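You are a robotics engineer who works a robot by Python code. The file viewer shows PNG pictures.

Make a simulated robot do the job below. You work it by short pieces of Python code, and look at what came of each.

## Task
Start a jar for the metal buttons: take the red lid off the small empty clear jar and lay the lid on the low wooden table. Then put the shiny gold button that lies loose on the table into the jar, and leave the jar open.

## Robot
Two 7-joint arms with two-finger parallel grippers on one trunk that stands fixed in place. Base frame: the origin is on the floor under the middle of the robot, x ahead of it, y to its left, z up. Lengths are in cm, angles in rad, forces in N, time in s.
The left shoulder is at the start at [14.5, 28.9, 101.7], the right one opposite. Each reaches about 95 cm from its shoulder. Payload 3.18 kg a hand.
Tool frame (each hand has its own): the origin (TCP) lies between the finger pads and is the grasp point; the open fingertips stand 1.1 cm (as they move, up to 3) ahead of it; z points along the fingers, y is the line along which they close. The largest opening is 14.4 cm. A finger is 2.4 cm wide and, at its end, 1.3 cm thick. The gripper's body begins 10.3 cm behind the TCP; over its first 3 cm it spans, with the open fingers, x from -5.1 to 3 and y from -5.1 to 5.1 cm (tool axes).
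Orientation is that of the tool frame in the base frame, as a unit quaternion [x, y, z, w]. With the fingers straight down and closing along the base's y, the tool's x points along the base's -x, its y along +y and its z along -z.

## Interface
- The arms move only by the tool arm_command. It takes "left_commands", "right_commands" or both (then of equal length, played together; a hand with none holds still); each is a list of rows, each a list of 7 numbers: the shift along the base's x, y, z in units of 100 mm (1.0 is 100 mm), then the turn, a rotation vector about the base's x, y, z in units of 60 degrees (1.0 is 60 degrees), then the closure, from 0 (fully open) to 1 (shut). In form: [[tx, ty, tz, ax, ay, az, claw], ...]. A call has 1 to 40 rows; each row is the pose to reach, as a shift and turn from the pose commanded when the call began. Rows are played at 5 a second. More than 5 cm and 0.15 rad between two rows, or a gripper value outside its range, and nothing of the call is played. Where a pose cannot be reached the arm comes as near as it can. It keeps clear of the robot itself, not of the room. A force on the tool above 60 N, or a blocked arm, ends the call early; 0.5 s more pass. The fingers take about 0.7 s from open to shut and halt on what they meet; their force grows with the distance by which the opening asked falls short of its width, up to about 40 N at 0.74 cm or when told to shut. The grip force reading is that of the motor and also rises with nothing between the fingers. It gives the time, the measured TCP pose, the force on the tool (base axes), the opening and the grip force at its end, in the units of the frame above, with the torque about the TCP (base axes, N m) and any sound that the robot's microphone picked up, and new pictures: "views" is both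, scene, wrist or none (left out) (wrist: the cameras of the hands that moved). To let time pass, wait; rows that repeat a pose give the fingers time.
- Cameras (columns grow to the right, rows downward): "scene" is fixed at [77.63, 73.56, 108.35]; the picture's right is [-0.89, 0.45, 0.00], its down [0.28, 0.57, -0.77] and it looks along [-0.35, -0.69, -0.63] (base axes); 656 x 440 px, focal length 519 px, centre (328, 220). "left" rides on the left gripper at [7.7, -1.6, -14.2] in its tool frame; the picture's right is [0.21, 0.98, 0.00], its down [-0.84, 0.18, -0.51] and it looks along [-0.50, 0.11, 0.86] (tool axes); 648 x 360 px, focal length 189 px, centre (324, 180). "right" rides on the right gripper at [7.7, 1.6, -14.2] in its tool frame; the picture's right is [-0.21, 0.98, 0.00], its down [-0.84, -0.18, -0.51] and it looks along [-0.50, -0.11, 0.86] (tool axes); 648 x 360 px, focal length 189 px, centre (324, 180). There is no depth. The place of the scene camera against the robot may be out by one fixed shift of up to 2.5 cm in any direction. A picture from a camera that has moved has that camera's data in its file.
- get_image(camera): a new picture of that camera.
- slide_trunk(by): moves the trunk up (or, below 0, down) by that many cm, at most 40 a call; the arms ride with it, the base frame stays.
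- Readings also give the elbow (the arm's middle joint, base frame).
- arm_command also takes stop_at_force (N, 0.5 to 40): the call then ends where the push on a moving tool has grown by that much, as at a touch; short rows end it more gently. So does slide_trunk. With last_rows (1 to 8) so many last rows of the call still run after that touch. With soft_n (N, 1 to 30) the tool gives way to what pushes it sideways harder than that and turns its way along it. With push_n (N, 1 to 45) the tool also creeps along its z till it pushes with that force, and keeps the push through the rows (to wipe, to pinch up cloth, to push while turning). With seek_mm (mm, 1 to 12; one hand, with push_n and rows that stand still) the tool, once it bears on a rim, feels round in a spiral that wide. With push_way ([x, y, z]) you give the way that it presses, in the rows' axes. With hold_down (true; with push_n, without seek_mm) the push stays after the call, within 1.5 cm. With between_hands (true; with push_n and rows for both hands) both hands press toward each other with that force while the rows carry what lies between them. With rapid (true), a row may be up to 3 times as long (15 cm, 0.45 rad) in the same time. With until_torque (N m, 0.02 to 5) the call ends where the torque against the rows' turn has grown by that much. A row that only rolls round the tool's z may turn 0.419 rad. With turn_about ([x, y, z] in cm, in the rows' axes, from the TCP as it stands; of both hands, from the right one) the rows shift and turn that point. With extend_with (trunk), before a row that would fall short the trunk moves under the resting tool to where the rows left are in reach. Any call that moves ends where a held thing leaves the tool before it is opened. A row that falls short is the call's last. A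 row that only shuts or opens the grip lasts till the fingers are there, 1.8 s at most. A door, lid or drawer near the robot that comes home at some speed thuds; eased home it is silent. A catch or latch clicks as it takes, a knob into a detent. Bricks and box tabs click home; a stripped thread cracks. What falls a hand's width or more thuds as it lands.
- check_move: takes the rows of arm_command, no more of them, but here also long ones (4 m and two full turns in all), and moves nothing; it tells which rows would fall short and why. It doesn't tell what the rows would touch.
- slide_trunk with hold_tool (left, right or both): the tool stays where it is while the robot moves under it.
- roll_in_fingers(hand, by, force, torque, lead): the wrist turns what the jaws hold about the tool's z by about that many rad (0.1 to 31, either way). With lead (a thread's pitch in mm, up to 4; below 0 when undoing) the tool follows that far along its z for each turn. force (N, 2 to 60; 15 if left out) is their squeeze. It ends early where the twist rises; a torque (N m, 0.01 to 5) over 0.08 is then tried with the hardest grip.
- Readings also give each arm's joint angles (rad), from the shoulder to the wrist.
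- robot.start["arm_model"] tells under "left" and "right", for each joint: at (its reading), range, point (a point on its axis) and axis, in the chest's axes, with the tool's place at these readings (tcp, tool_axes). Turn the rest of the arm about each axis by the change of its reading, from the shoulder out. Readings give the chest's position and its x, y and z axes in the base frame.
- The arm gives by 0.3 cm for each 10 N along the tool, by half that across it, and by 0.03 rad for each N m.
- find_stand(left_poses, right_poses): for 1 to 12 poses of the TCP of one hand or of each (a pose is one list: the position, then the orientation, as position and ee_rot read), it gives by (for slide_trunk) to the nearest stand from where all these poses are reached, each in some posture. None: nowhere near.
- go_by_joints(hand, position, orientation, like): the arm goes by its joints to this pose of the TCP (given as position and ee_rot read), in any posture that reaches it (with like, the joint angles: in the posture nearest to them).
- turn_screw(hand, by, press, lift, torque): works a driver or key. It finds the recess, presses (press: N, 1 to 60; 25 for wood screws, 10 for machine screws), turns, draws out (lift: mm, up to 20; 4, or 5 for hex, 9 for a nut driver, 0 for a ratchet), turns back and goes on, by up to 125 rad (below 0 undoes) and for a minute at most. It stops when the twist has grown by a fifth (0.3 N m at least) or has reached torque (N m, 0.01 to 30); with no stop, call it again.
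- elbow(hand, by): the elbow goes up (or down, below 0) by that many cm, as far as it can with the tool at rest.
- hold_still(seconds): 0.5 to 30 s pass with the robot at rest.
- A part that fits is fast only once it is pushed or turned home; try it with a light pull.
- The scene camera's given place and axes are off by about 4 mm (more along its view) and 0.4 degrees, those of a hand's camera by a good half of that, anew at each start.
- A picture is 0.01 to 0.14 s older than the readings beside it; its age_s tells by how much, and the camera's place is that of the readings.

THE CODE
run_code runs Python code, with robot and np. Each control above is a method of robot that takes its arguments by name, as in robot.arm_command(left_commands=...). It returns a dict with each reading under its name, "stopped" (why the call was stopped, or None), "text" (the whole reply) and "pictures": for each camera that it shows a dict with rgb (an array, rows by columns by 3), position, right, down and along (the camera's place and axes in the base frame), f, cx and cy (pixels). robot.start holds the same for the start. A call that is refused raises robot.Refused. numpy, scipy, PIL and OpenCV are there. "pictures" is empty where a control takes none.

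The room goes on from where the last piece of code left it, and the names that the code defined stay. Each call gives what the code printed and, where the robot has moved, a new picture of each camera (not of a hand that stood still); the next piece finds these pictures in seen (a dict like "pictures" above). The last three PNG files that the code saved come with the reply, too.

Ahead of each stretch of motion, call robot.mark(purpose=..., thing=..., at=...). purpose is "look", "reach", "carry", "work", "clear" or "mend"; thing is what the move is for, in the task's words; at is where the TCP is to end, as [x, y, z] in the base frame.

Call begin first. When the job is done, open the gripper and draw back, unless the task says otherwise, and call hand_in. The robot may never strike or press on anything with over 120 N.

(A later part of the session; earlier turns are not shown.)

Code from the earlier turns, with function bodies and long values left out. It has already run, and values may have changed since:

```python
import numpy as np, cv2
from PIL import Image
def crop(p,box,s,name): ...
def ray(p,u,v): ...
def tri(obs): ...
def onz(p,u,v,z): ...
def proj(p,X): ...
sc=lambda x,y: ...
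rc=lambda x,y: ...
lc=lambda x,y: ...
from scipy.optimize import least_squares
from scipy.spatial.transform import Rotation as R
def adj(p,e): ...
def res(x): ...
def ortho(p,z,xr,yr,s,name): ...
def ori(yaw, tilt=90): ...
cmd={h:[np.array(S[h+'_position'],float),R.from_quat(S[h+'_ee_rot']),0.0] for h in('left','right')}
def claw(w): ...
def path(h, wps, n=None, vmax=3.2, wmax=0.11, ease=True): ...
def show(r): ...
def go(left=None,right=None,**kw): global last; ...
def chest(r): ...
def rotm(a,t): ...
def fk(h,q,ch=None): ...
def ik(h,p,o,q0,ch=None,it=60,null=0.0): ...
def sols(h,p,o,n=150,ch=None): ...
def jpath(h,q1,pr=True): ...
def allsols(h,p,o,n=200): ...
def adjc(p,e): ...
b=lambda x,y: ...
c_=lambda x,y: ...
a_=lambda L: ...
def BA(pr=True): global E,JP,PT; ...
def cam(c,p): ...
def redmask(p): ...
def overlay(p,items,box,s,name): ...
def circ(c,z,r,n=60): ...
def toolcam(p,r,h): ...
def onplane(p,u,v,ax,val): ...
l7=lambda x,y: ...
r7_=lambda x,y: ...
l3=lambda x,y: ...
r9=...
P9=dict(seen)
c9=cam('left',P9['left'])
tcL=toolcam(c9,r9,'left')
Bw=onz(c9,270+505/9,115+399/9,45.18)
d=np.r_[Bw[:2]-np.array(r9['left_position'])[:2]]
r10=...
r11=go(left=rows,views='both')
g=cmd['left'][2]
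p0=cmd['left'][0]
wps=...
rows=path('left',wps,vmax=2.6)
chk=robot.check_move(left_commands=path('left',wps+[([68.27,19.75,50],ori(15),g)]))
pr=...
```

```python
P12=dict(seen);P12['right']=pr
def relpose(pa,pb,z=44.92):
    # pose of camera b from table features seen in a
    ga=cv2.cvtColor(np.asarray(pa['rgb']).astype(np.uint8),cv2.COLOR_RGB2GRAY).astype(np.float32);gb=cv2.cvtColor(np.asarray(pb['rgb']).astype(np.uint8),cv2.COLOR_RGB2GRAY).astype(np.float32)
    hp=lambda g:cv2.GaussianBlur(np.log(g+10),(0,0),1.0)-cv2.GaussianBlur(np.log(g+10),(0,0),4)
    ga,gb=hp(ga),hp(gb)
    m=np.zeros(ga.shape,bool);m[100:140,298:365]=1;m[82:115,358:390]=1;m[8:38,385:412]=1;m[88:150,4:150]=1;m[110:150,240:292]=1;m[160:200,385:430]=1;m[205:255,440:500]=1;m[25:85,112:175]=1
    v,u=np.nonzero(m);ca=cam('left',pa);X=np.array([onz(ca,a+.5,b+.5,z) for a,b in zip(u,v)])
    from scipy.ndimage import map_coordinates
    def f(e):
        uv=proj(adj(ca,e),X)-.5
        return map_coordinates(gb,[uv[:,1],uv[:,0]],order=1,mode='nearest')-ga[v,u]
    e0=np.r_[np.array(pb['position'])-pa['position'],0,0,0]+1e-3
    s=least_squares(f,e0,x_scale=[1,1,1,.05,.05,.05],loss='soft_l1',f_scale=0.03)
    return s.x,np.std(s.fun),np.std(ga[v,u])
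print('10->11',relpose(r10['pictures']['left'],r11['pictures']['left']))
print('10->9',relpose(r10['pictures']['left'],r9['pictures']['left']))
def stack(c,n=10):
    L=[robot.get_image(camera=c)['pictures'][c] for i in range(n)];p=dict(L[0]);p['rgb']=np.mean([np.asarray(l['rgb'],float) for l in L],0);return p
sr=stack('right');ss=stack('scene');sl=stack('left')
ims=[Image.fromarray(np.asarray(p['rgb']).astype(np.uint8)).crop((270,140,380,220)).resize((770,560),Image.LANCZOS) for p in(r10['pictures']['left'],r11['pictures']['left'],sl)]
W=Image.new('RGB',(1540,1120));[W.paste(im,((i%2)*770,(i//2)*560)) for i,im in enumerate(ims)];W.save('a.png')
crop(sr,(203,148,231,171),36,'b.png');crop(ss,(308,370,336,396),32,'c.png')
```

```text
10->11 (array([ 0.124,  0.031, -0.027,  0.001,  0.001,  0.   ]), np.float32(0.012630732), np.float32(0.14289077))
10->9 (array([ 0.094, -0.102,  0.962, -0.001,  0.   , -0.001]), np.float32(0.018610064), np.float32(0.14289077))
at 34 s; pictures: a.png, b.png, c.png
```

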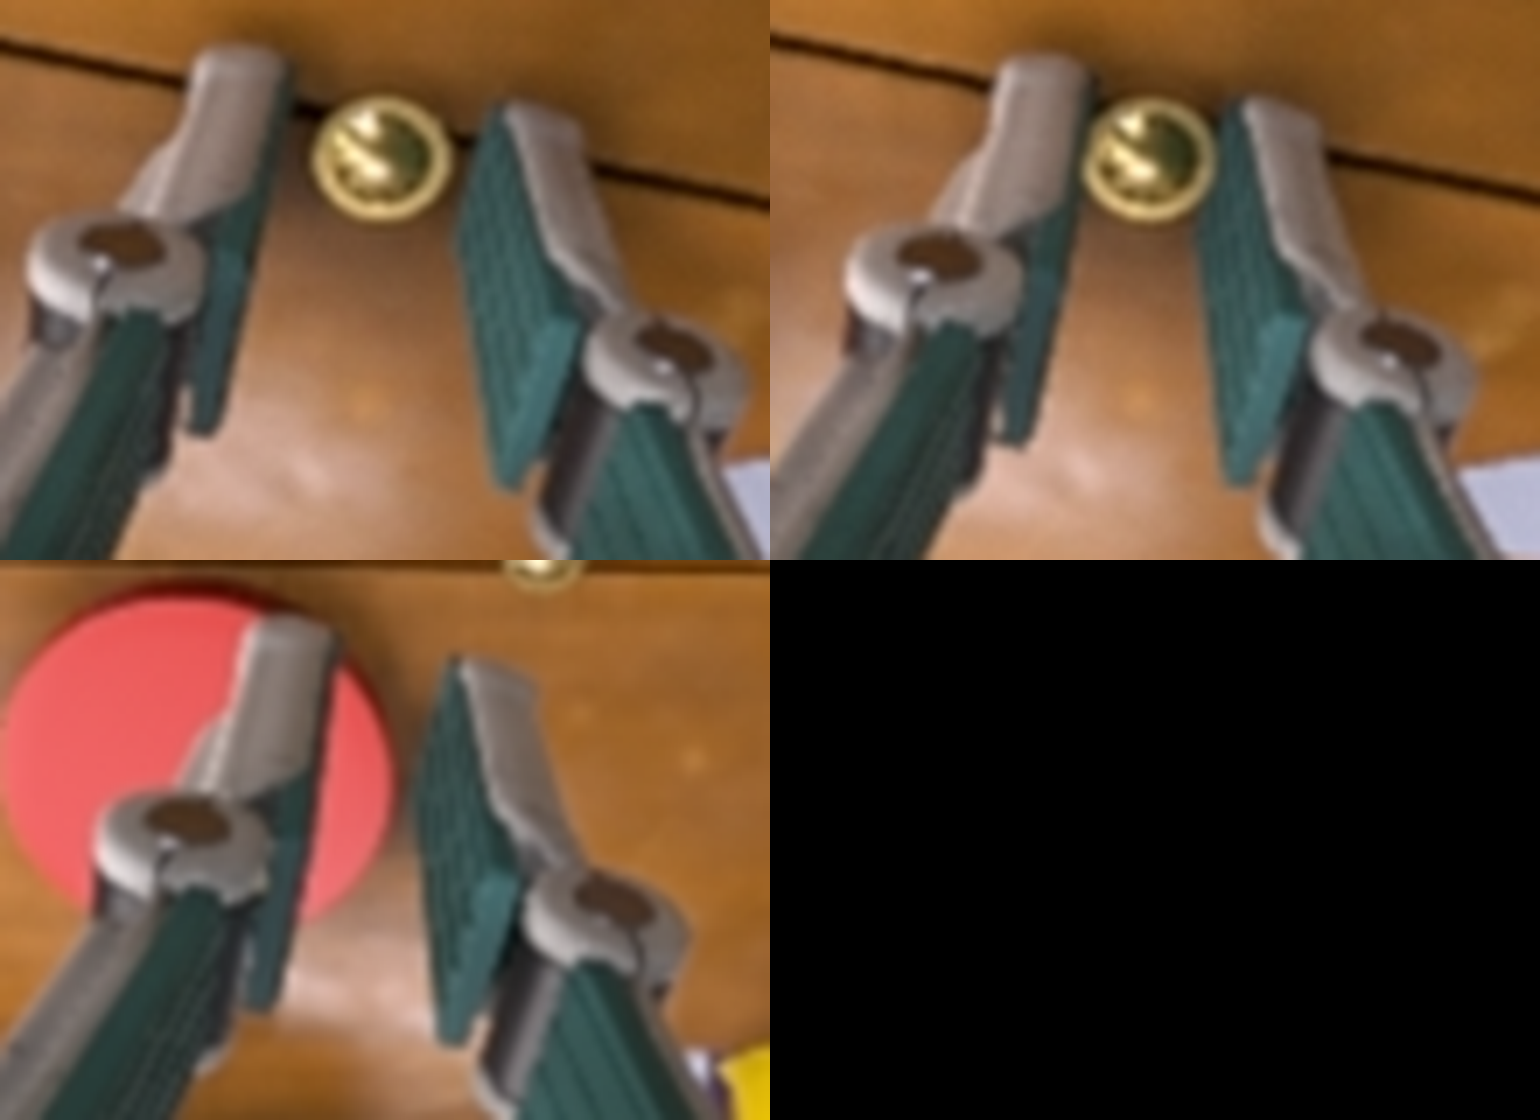

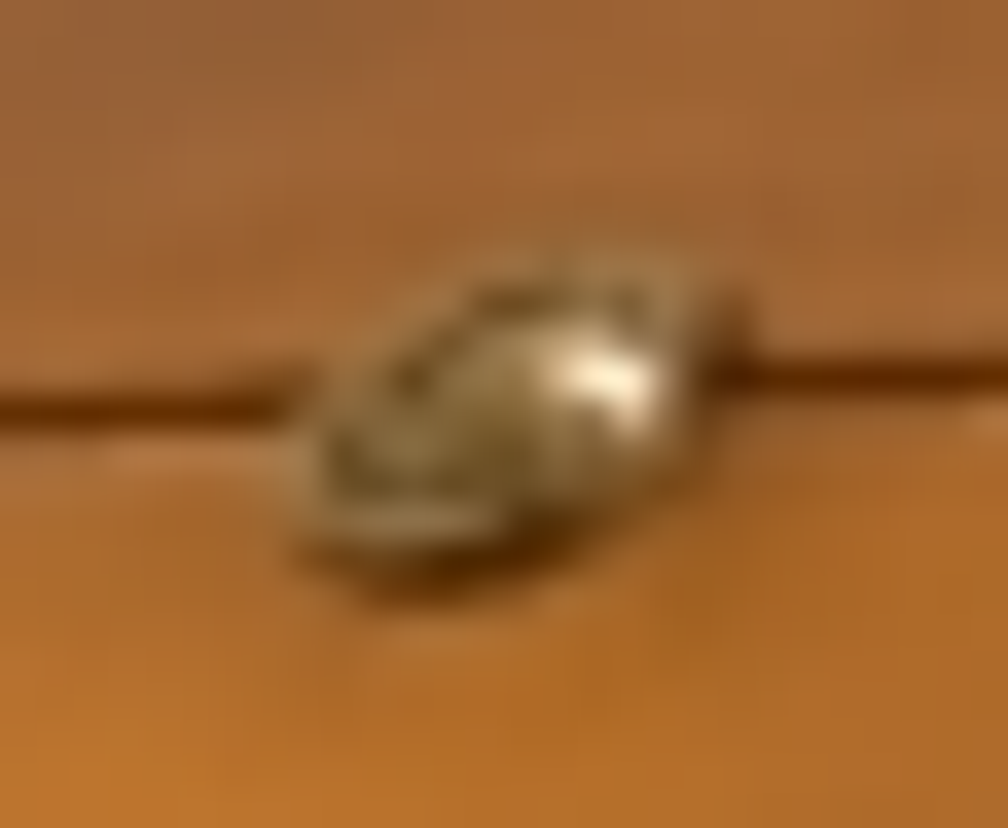

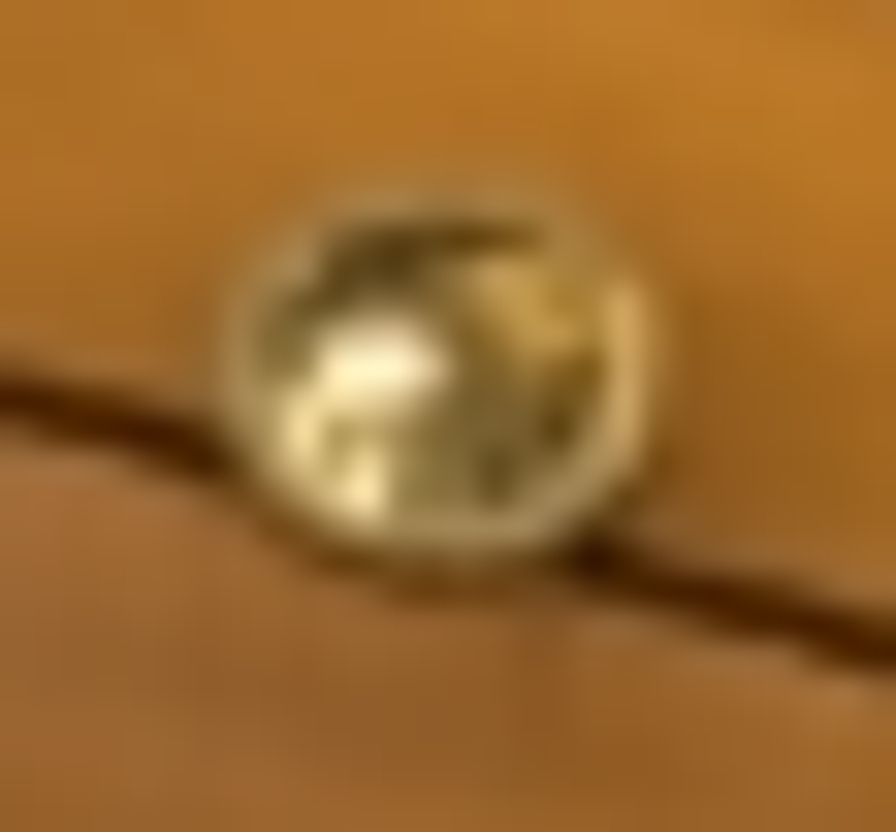

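```python
cl=cam('left',sl)
B2=onz(cl,255+742/8,85+427/8,45.15);print(B2,onz(cam('scene',ss),308+440/32,370+378/32,45.15),onz(cam('right',sr),203+505/36,148+410/36,45.15))
gm=claw(2.8)
rows=path('left',[([B2[0]+0.1,B2[1]-0.3,52],ori(43),gm),([B2[0],B2[1],48.7],ori(45),gm)],vmax=2.4)
robot.mark(purpose='mend',thing='shiny gold button',at=[float(B2[0]),float(B2[1]),47.7])
r13=go(left=rows,views='both')
crop(r13['pictures']['left'],(270,115,390,215),9,'a.png')
crop(r13['pictures']['scene'],(270,315,380,415),9,'c.png')
```

```text
[59.674 37.006 45.15 ] [59.759 37.039 45.15 ] [59.719 36.989 45.15 ]
stopped: None
t: 36.3
left_position: [59.96, 36.94, 48.79]
left_ee_rot: [-0.381, 0.925, -0.001, -0.002]
left_wrist_force: [-0.3, -0.1, 0.5]
left_wrist_torque: [0.02, 0.01, 0.01]
left_gripper_width: 2.71
left_finger_force: 0.1
left_joint angles: [1.457, 0.899, -1.503, 1.573, 1.581, -1.395, 1.915]
left_elbow: [35.22, 55.05, 87.71]
right_position: [67.66, 19.25, 48.86]
right_ee_rot: [0.703, 0.391, 0.521, -0.287]
right_wrist_force: [-0.3, -0.1, -1.5]
right_wrist_torque: [-0.02, 0.01, -0.02]
right_gripper_width: 7.92
right_finger_force: 29.1
right_joint angles: [1.044, -0.079, -1.152, 0.806, -0.452, 0.183, -2.311]
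right_elbow: [34.92, -23.18, 71.94]
left joints allow a turn about the tool's z of: [4.887, -1.047]
trunk travel left (down, up): [-10.5, 26.4]
chest position: [12.78, -0.05, 102.59]
chest axes: [[0.8847, 0.0, -0.4662], [0.0, 1.0, 0.0], [0.4662, 0.0, 0.8847]]
at 36 s; pictures: scene, left, a.png, c.png
```

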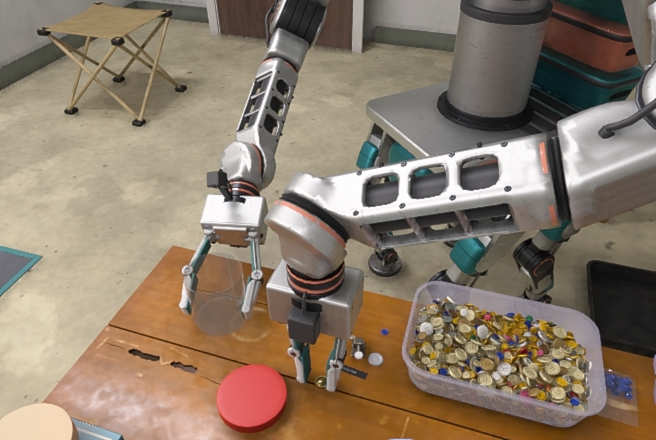

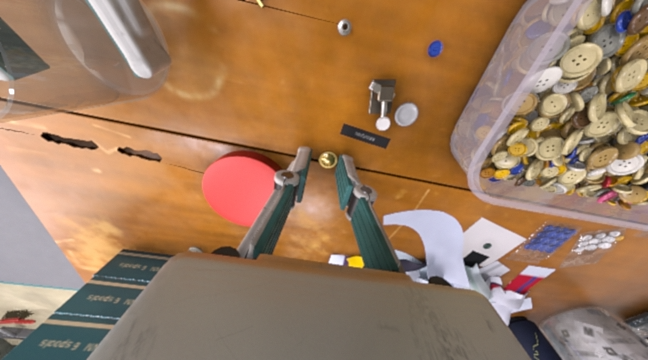

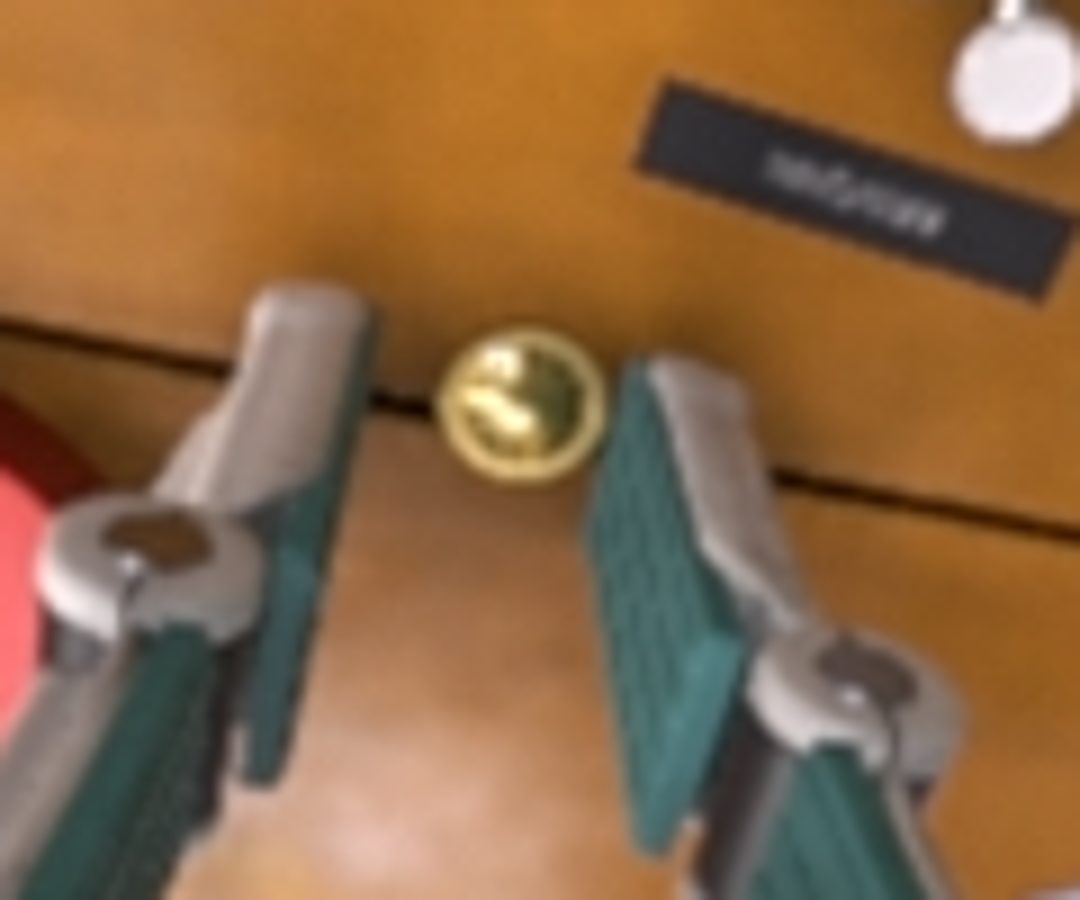

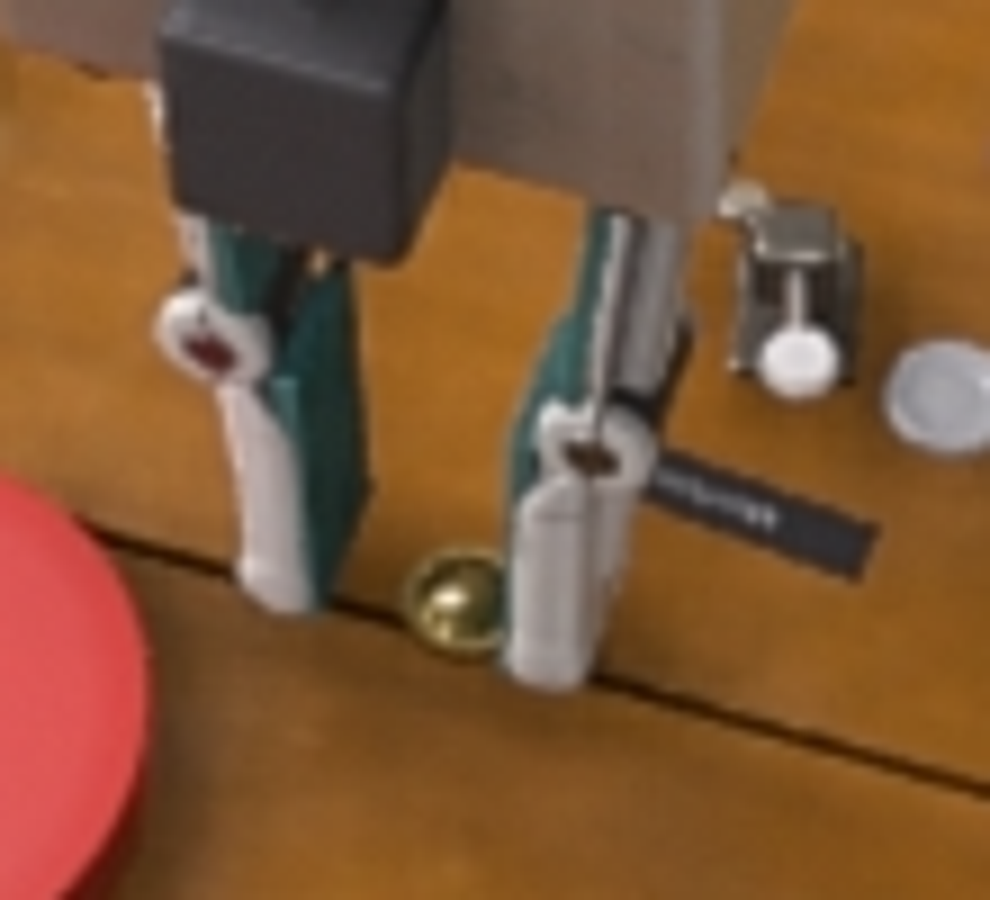

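```python
c13=cam('left',seen['left']);o=R.from_quat(r13['left_ee_rot'])
Bw=onz(c13,270+523/9,115+405/9,45.15);bt=o.inv().apply(Bw-r13['left_position']);print(Bw,bt)
d=o.apply([bt[0],bt[1]+0.17,0])[:2]*0.8;print(d)
rows=[[d[0]/10,d[1]/10,-z/10,0,0,0,gm] for z in (.25,.55,.75,.88,.95)]
r14=go(left=rows,stop_at_force=9,views='both')
crop(r14['pictures']['left'],(270,115,390,215),9,'a.png')
crop(r14['pictures']['scene'],(270,315,380,415),9,'c.png')
R14=stack('right',5);crop(R14,(180,120,250,180),15,'b.png')
```

```text
[59.791 37.082 45.15 ] [0.004 0.221 3.64 ]
[-0.223  0.22 ]
stopped: None
t: 37.5
left_position: [59.53, 37.07, 47.92]
left_ee_rot: [-0.381, 0.925, 0.0, -0.001]
left_wrist_force: [-0.8, 0.5, 4.6]
left_wrist_torque: [0.06, -0.01, -0.02]
left_gripper_width: 2.71
left_finger_force: 0.1
left_joint angles: [1.442, 0.899, -1.503, 1.567, 1.564, -1.375, 1.909]
left_elbow: [35.12, 55.23, 87.55]
right_position: [67.64, 19.25, 48.87]
right_ee_rot: [0.702, 0.39, 0.521, -0.287]
right_wrist_force: [-0.1, -0.1, -0.2]
right_wrist_torque: [0.0, 0.03, -0.01]
right_gripper_width: 7.92
right_finger_force: 29.1
right_joint angles: [1.044, -0.079, -1.15, 0.805, -0.452, 0.185, -2.311]
right_elbow: [34.96, -22.94, 71.83]
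left joints allow a turn about the tool's z of: [4.887, -1.047]
trunk travel left (down, up): [-10.5, 26.4]
chest position: [12.75, -0.06, 102.61]
chest axes: [[0.885, 0.0001, -0.4655], [0.0, 1.0, 0.0001], [0.4655, -0.0001, 0.885]]
at 38 s; pictures: scene, left, a.png, c.png, b.png
```

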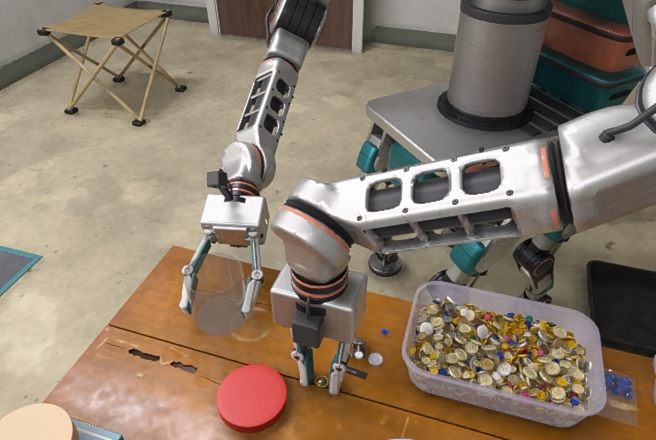

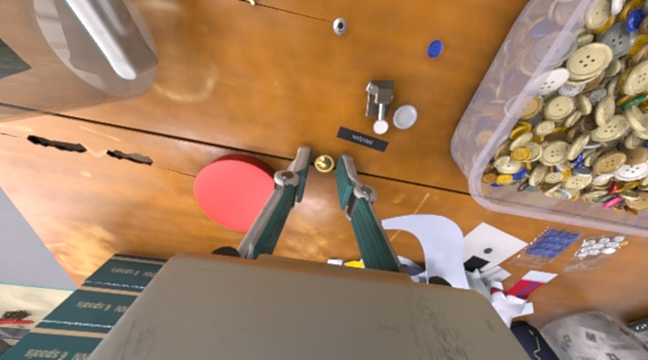

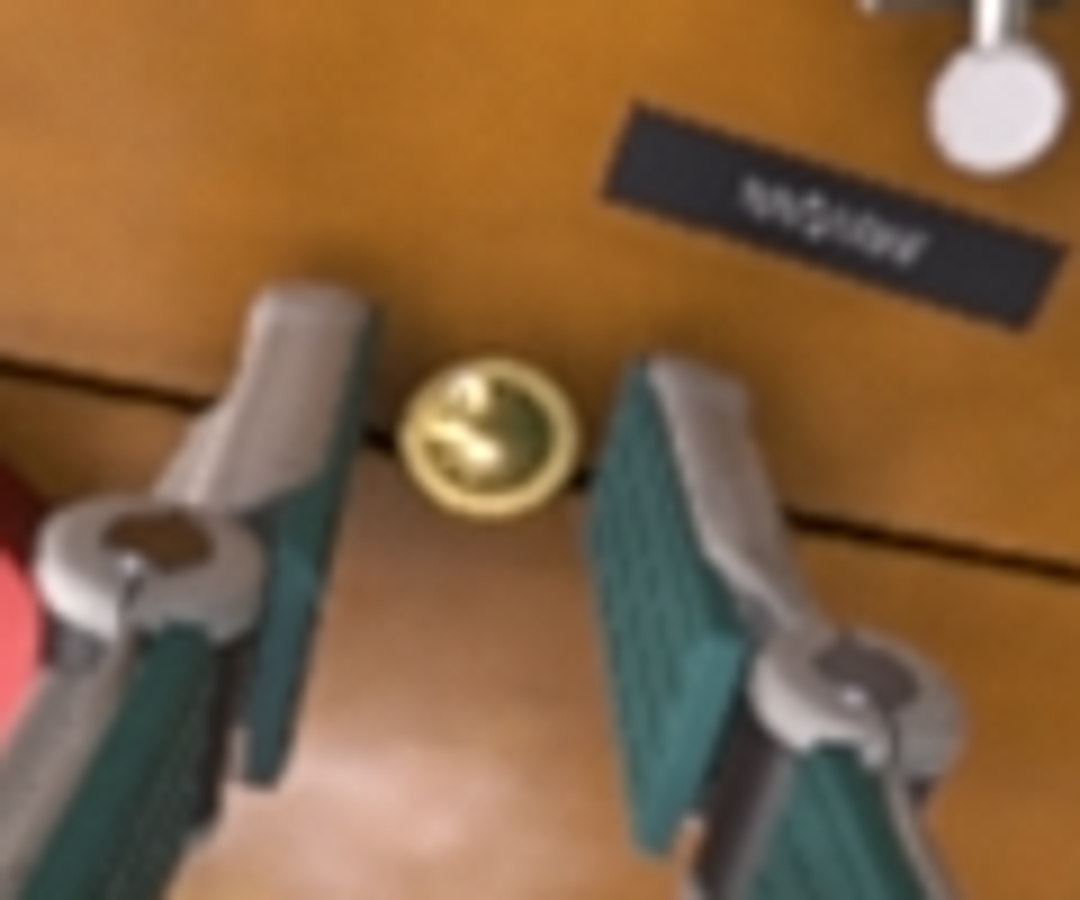

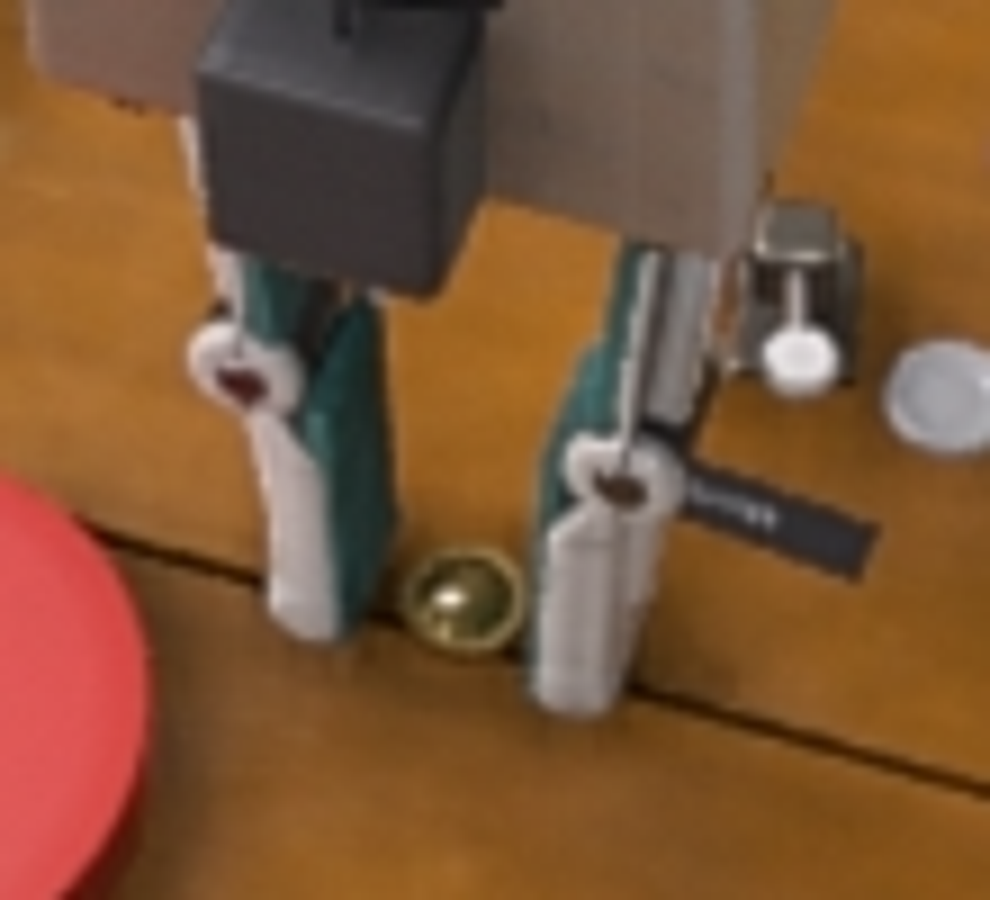

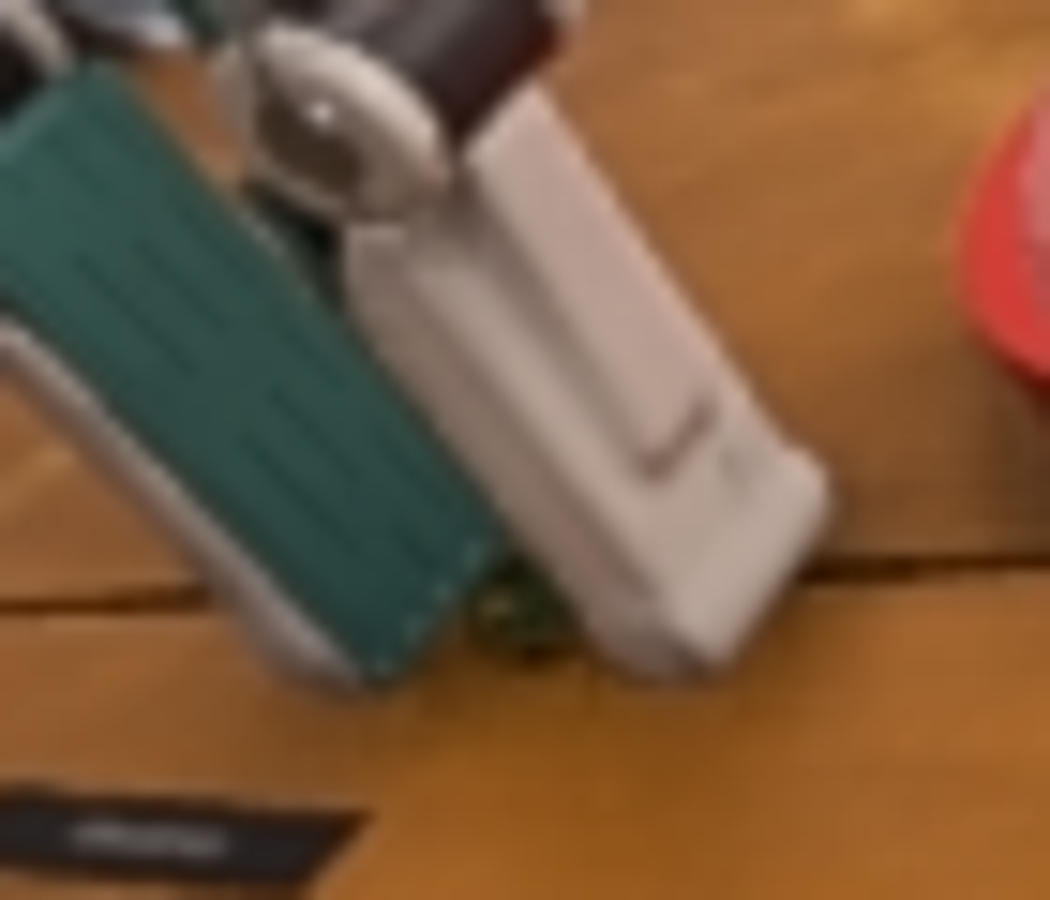

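```python
rows=[[0,0,-0.008,0,0,0,claw(2.25)],[0,0,-0.014,0,0,0,claw(2.25)],[0,0,-0.014,0,0,0,claw(1.62)]]
r15=go(left=rows,views='both')
crop(r15['pictures']['left'],(270,115,390,215),9,'a.png')
S15=stack('scene',5);crop(S15,(270,315,380,415),9,'c.png')
R15=stack('right',5);crop(R15,(180,120,250,180),15,'b.png')
```

```text
stopped: None
t: 38.7
left_position: [59.57, 37.04, 47.73]
left_ee_rot: [-0.381, 0.924, 0.001, 0.0]
left_wrist_force: [-1.4, 1.6, 8.7]
left_wrist_torque: [0.0, 0.02, 0.01]
left_gripper_width: 1.95
left_finger_force: 13.3
left_joint angles: [1.442, 0.897, -1.503, 1.566, 1.56, -1.375, 1.911]
left_elbow: [35.12, 55.23, 87.55]
right_position: [67.59, 19.25, 48.85]
right_ee_rot: [0.703, 0.39, 0.521, -0.288]
right_wrist_force: [-1.0, 0.2, 0.1]
right_wrist_torque: [0.03, 0.03, -0.03]
right_gripper_width: 7.92
right_finger_force: 29.5
right_joint angles: [1.042, -0.079, -1.15, 0.805, -0.452, 0.183, -2.311]
right_elbow: [34.96, -22.94, 71.83]
left joints allow a turn about the tool's z of: [4.887, -1.047]
trunk travel left (down, up): [-10.5, 26.4]
chest position: [12.73, -0.08, 102.61]
chest axes: [[0.8851, 0.0001, -0.4655], [0.0, 1.0, 0.0003], [0.4655, -0.0003, 0.8851]]
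at 39 s; pictures: scene, left, a.png, c.png, b.png
```

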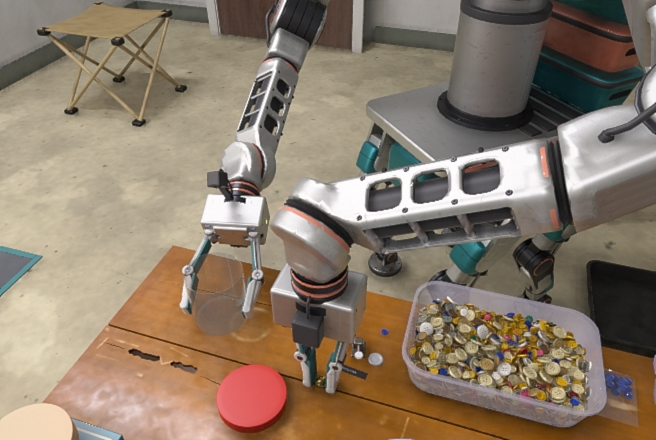

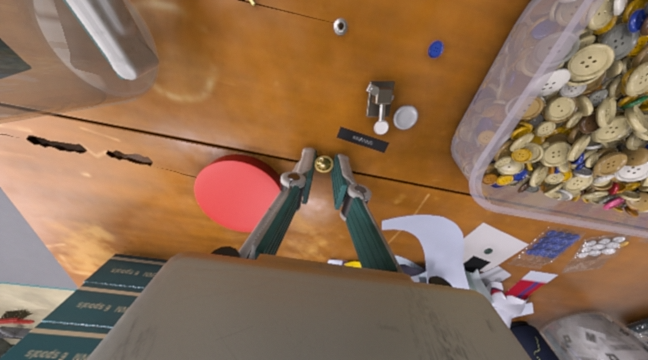

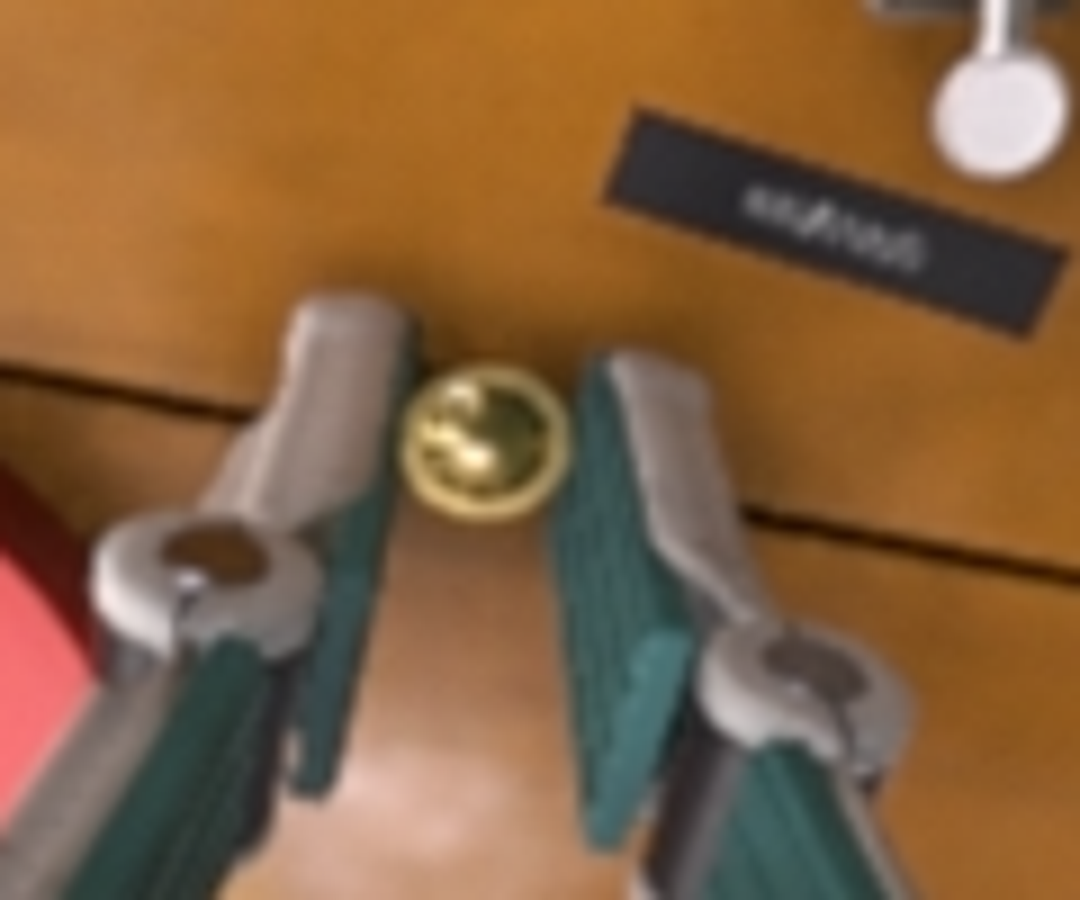

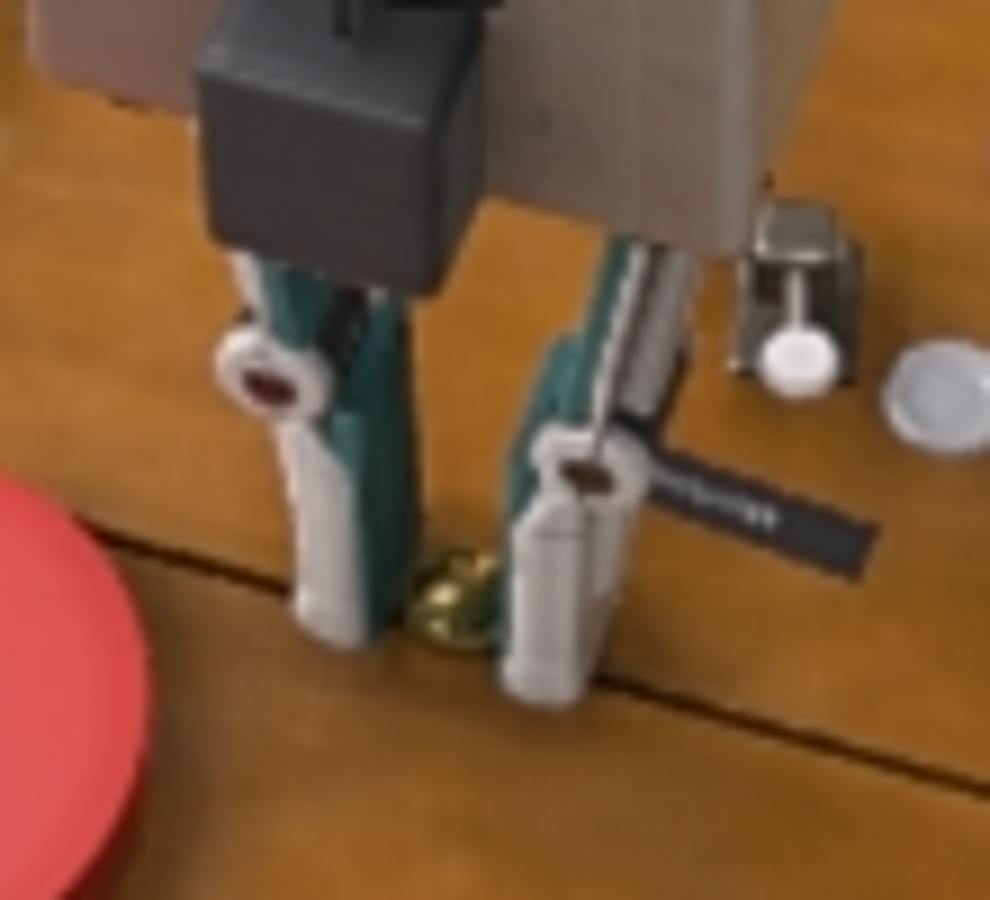

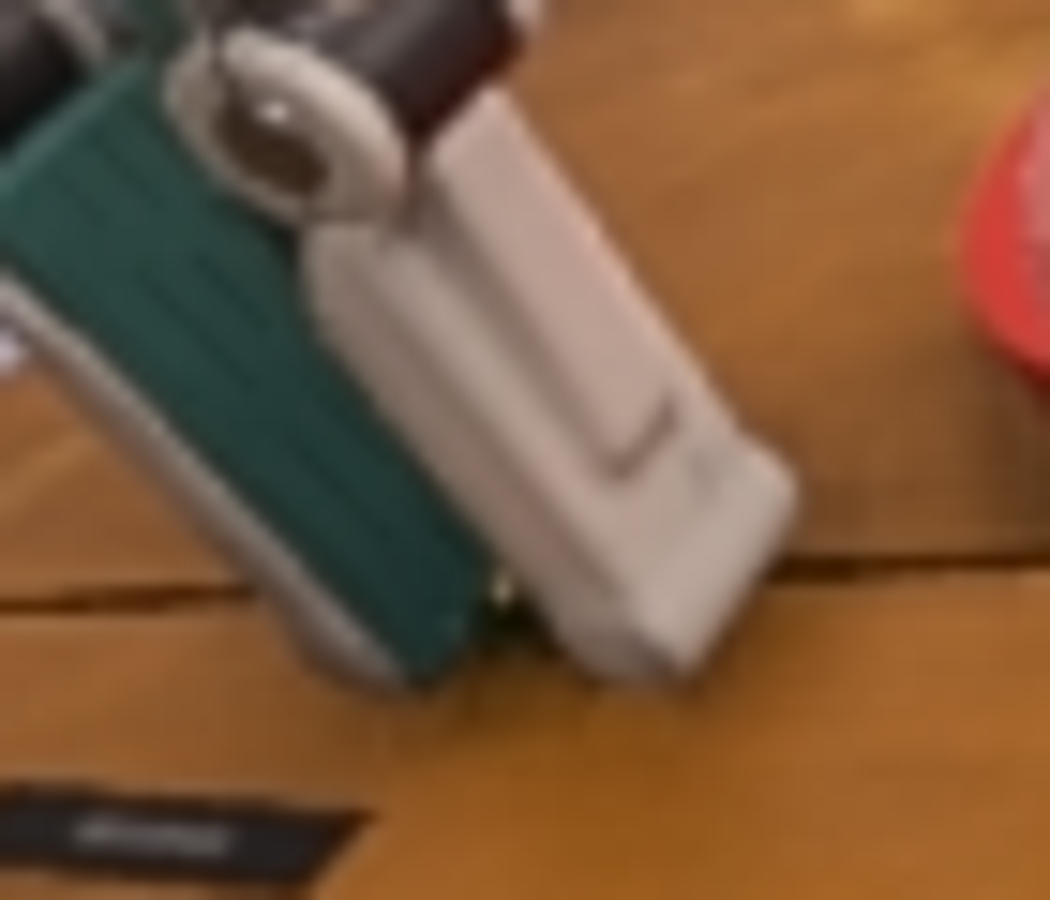

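```python
g=cmd['left'][2]
robot.mark(purpose='carry',thing='shiny gold button',at=[68.3,19.75,51.0])
rows=[[0,0,z/10,0,0,0,g] for z in (.15,.35,.6,.95,1.35,1.8)]
r16=go(left=rows,views='both')
ims=[Image.fromarray(np.asarray(p['rgb']).astype(np.uint8)).crop((295,140,355,190)).resize((720,600),Image.LANCZOS) for p in(r15['pictures']['left'],r16['pictures']['left'])]
W=Image.new('RGB',(1440,600));[W.paste(im,(i*720,0)) for i,im in enumerate(ims)];W.save('a.png')
S16=stack('scene',5);crop(S16,(270,315,380,415),9,'c.png')
R16=stack('right',5);crop(R16,(180,120,250,180),15,'b.png')
```

```text
stopped: None
t: 40.4
left_position: [59.55, 37.1, 49.32]
left_ee_rot: [-0.381, 0.924, 0.001, 0.0]
left_wrist_force: [0.2, 0.5, -0.3]
left_wrist_torque: [0.01, -0.01, 0.02]
left_gripper_width: 1.93
left_finger_force: 13.4
left_joint angles: [1.459, 0.918, -1.497, 1.602, 1.581, -1.405, 1.93]
left_elbow: [34.91, 55.85, 88.32]
right_position: [67.67, 19.26, 48.89]
right_ee_rot: [0.702, 0.39, 0.521, -0.287]
right_wrist_force: [0.1, 0.6, -0.6]
right_wrist_torque: [0.0, 0.02, -0.04]
right_gripper_width: 7.92
right_finger_force: 28.9
right_joint angles: [1.044, -0.079, -1.152, 0.806, -0.452, 0.183, -2.311]
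right_elbow: [34.98, -23.32, 71.82]
left joints allow a turn about the tool's z of: [4.887, -1.047]
trunk travel left (down, up): [-10.5, 26.4]
chest position: [12.78, -0.05, 102.59]
chest axes: [[0.8847, 0.0, -0.4661], [0.0, 1.0, 0.0], [0.4661, 0.0, 0.8847]]
at 40 s; pictures: scene, left, a.png, c.png, b.png
```

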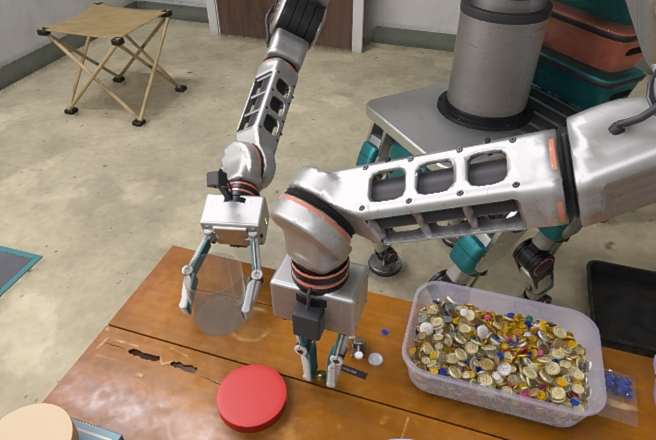

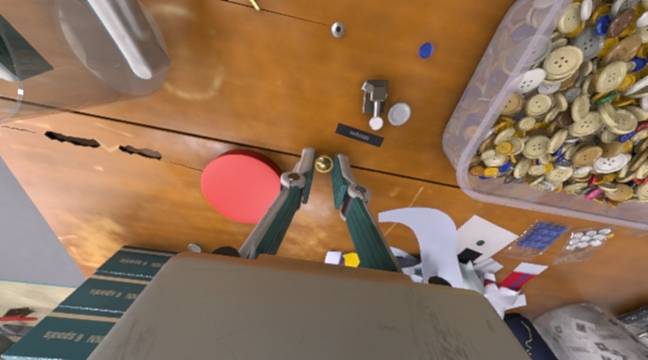

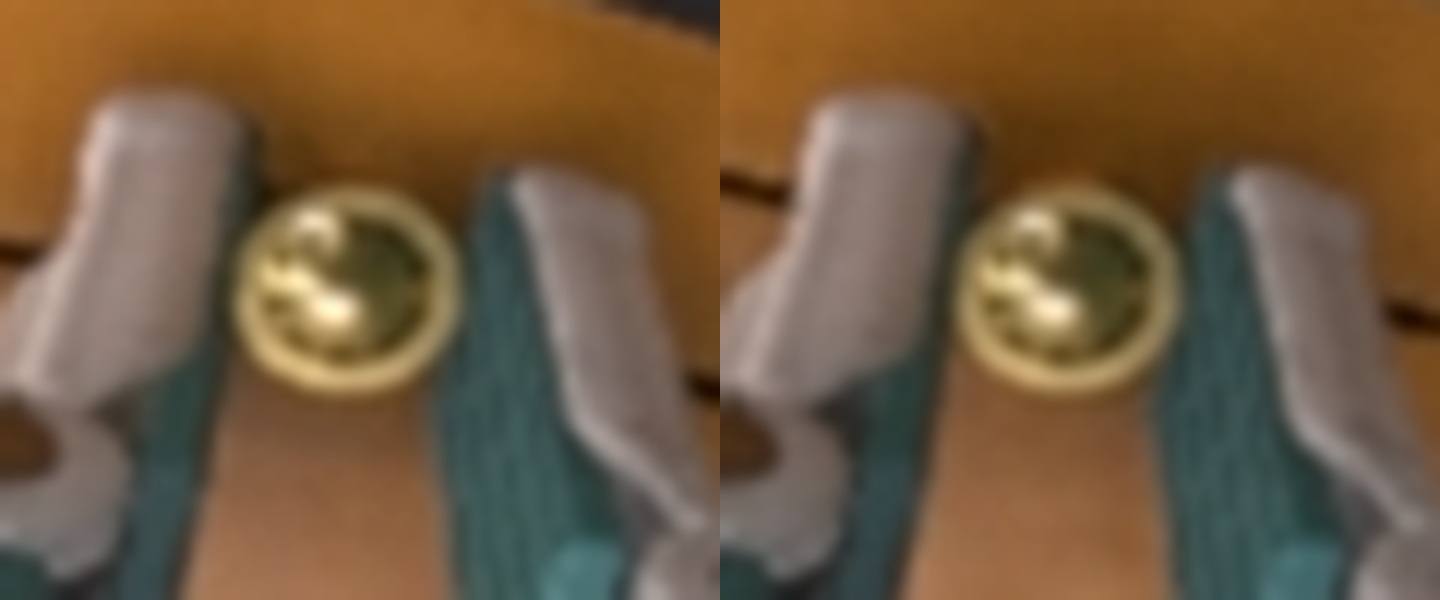

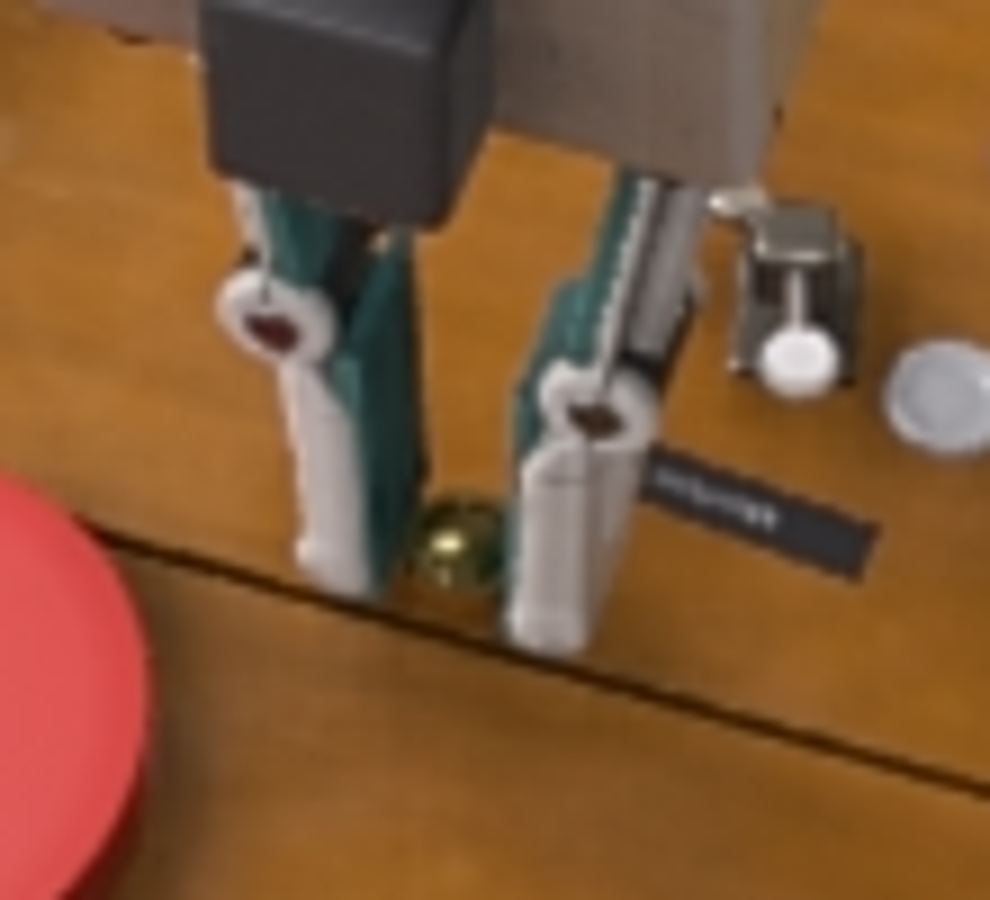

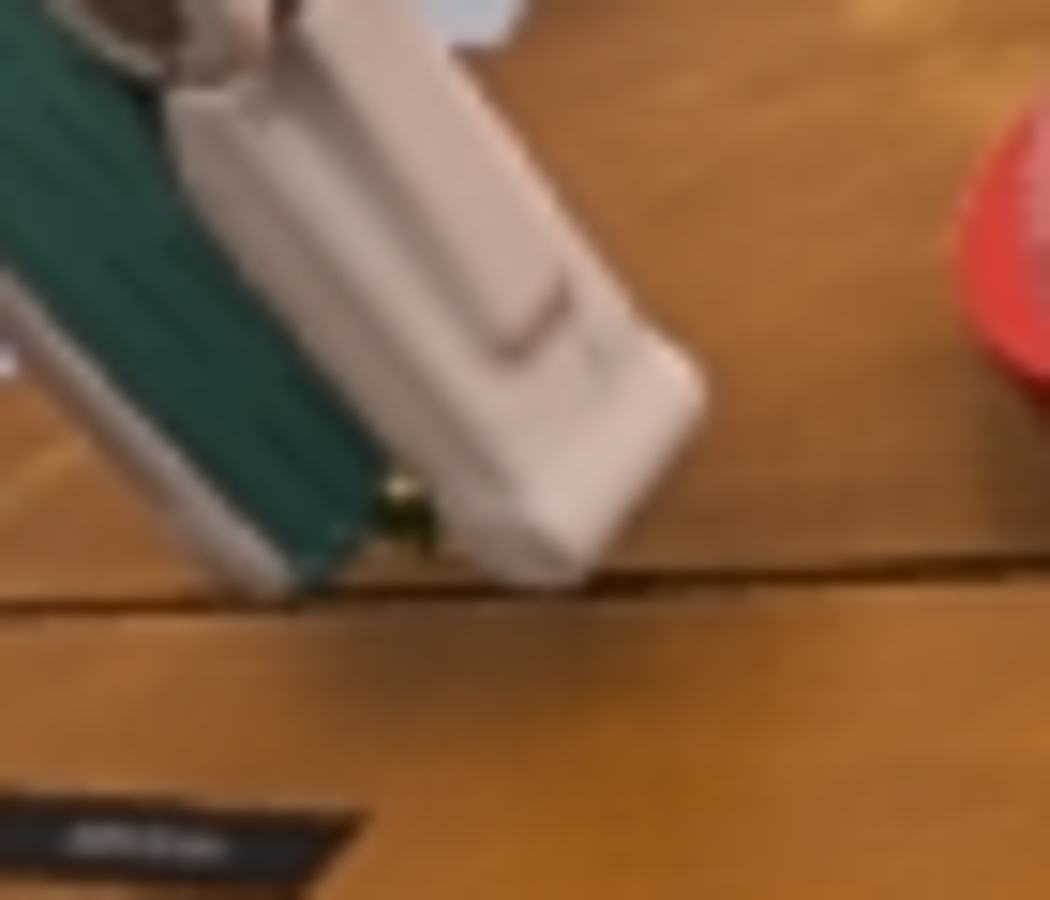

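```python
p0=cmd['left'][0]
wps=[([61.0,34.2,54.5],ori(38),g),([63.8,28.6,59.2],ori(27),g),([68.27,19.75,59.4],ori(15),g)]
rows=path('left',wps,vmax=2.0)
for w in rows: print((p0+np.array(w[:3])*10).round(1))
chk=robot.check_move(left_commands=rows);print(len(rows),chk['text'])
if 'every row' in chk['text']:
    r17=go(left=rows,views='both')
    L17=stack('left',6);R17=stack('right',6);S17=stack('scene',6)
    crop(L17,(255,85,395,225),8,'a.png')
    crop(R17,(200,0,420,245),5,'b.png')
    crop(S17,(150,190,290,345),7,'c.png')
```

```text
[59.5 37.1 49.6]
[59.7 36.8 50.3]
[59.9 36.3 51.4]
[60.4 35.5 52.8]
[60.9 34.5 54.2]
[61.4 33.4 55.5]
[62.  32.2 56.9]
[62.7 30.9 58.2]
[63.4 29.5 59. ]
[64.1 28.1 59.2]
[64.8 26.6 59.3]
[65.6 25.  59.3]
[66.4 23.4 59.4]
[67.2 21.9 59.4]
[67.8 20.7 59.4]
[68.1 20.  59.4]
[68.3 19.8 59.4]
17 every row is in reach
stopped: None
t: 44.1
left_position: [68.36, 19.62, 59.27]
left_ee_rot: [-0.13, 0.992, -0.002, 0.001]
left_wrist_force: [-0.5, -1.1, 0.4]
left_wrist_torque: [0.0, 0.0, -0.03]
left_gripper_width: 1.93
left_finger_force: 13.6
left_joint angles: [1.691, 0.511, -1.487, 1.414, 1.794, -1.71, 1.693]
left_elbow: [45.66, 43.74, 90.23]
right_position: [67.65, 19.26, 48.85]
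right_ee_rot: [0.703, 0.39, 0.521, -0.288]
right_wrist_force: [-0.5, -0.6, 0.2]
right_wrist_torque: [0.01, 0.0, 0.01]
right_gripper_width: 7.92
right_finger_force: 29.4
right_joint angles: [1.042, -0.08, -1.15, 0.805, -0.452, 0.185, -2.313]
right_elbow: [34.58, -23.04, 71.9]
left joints allow a turn about the tool's z of: [4.712, -1.396]
trunk travel left (down, up): [-10.5, 26.4]
chest position: [12.77, -0.05, 102.61]
chest axes: [[0.885, 0.0, -0.4655], [0.0, 1.0, 0.0], [0.4655, 0.0, 0.885]]
at 44 s; pictures: scene, left, a.png, b.png, c.png
```

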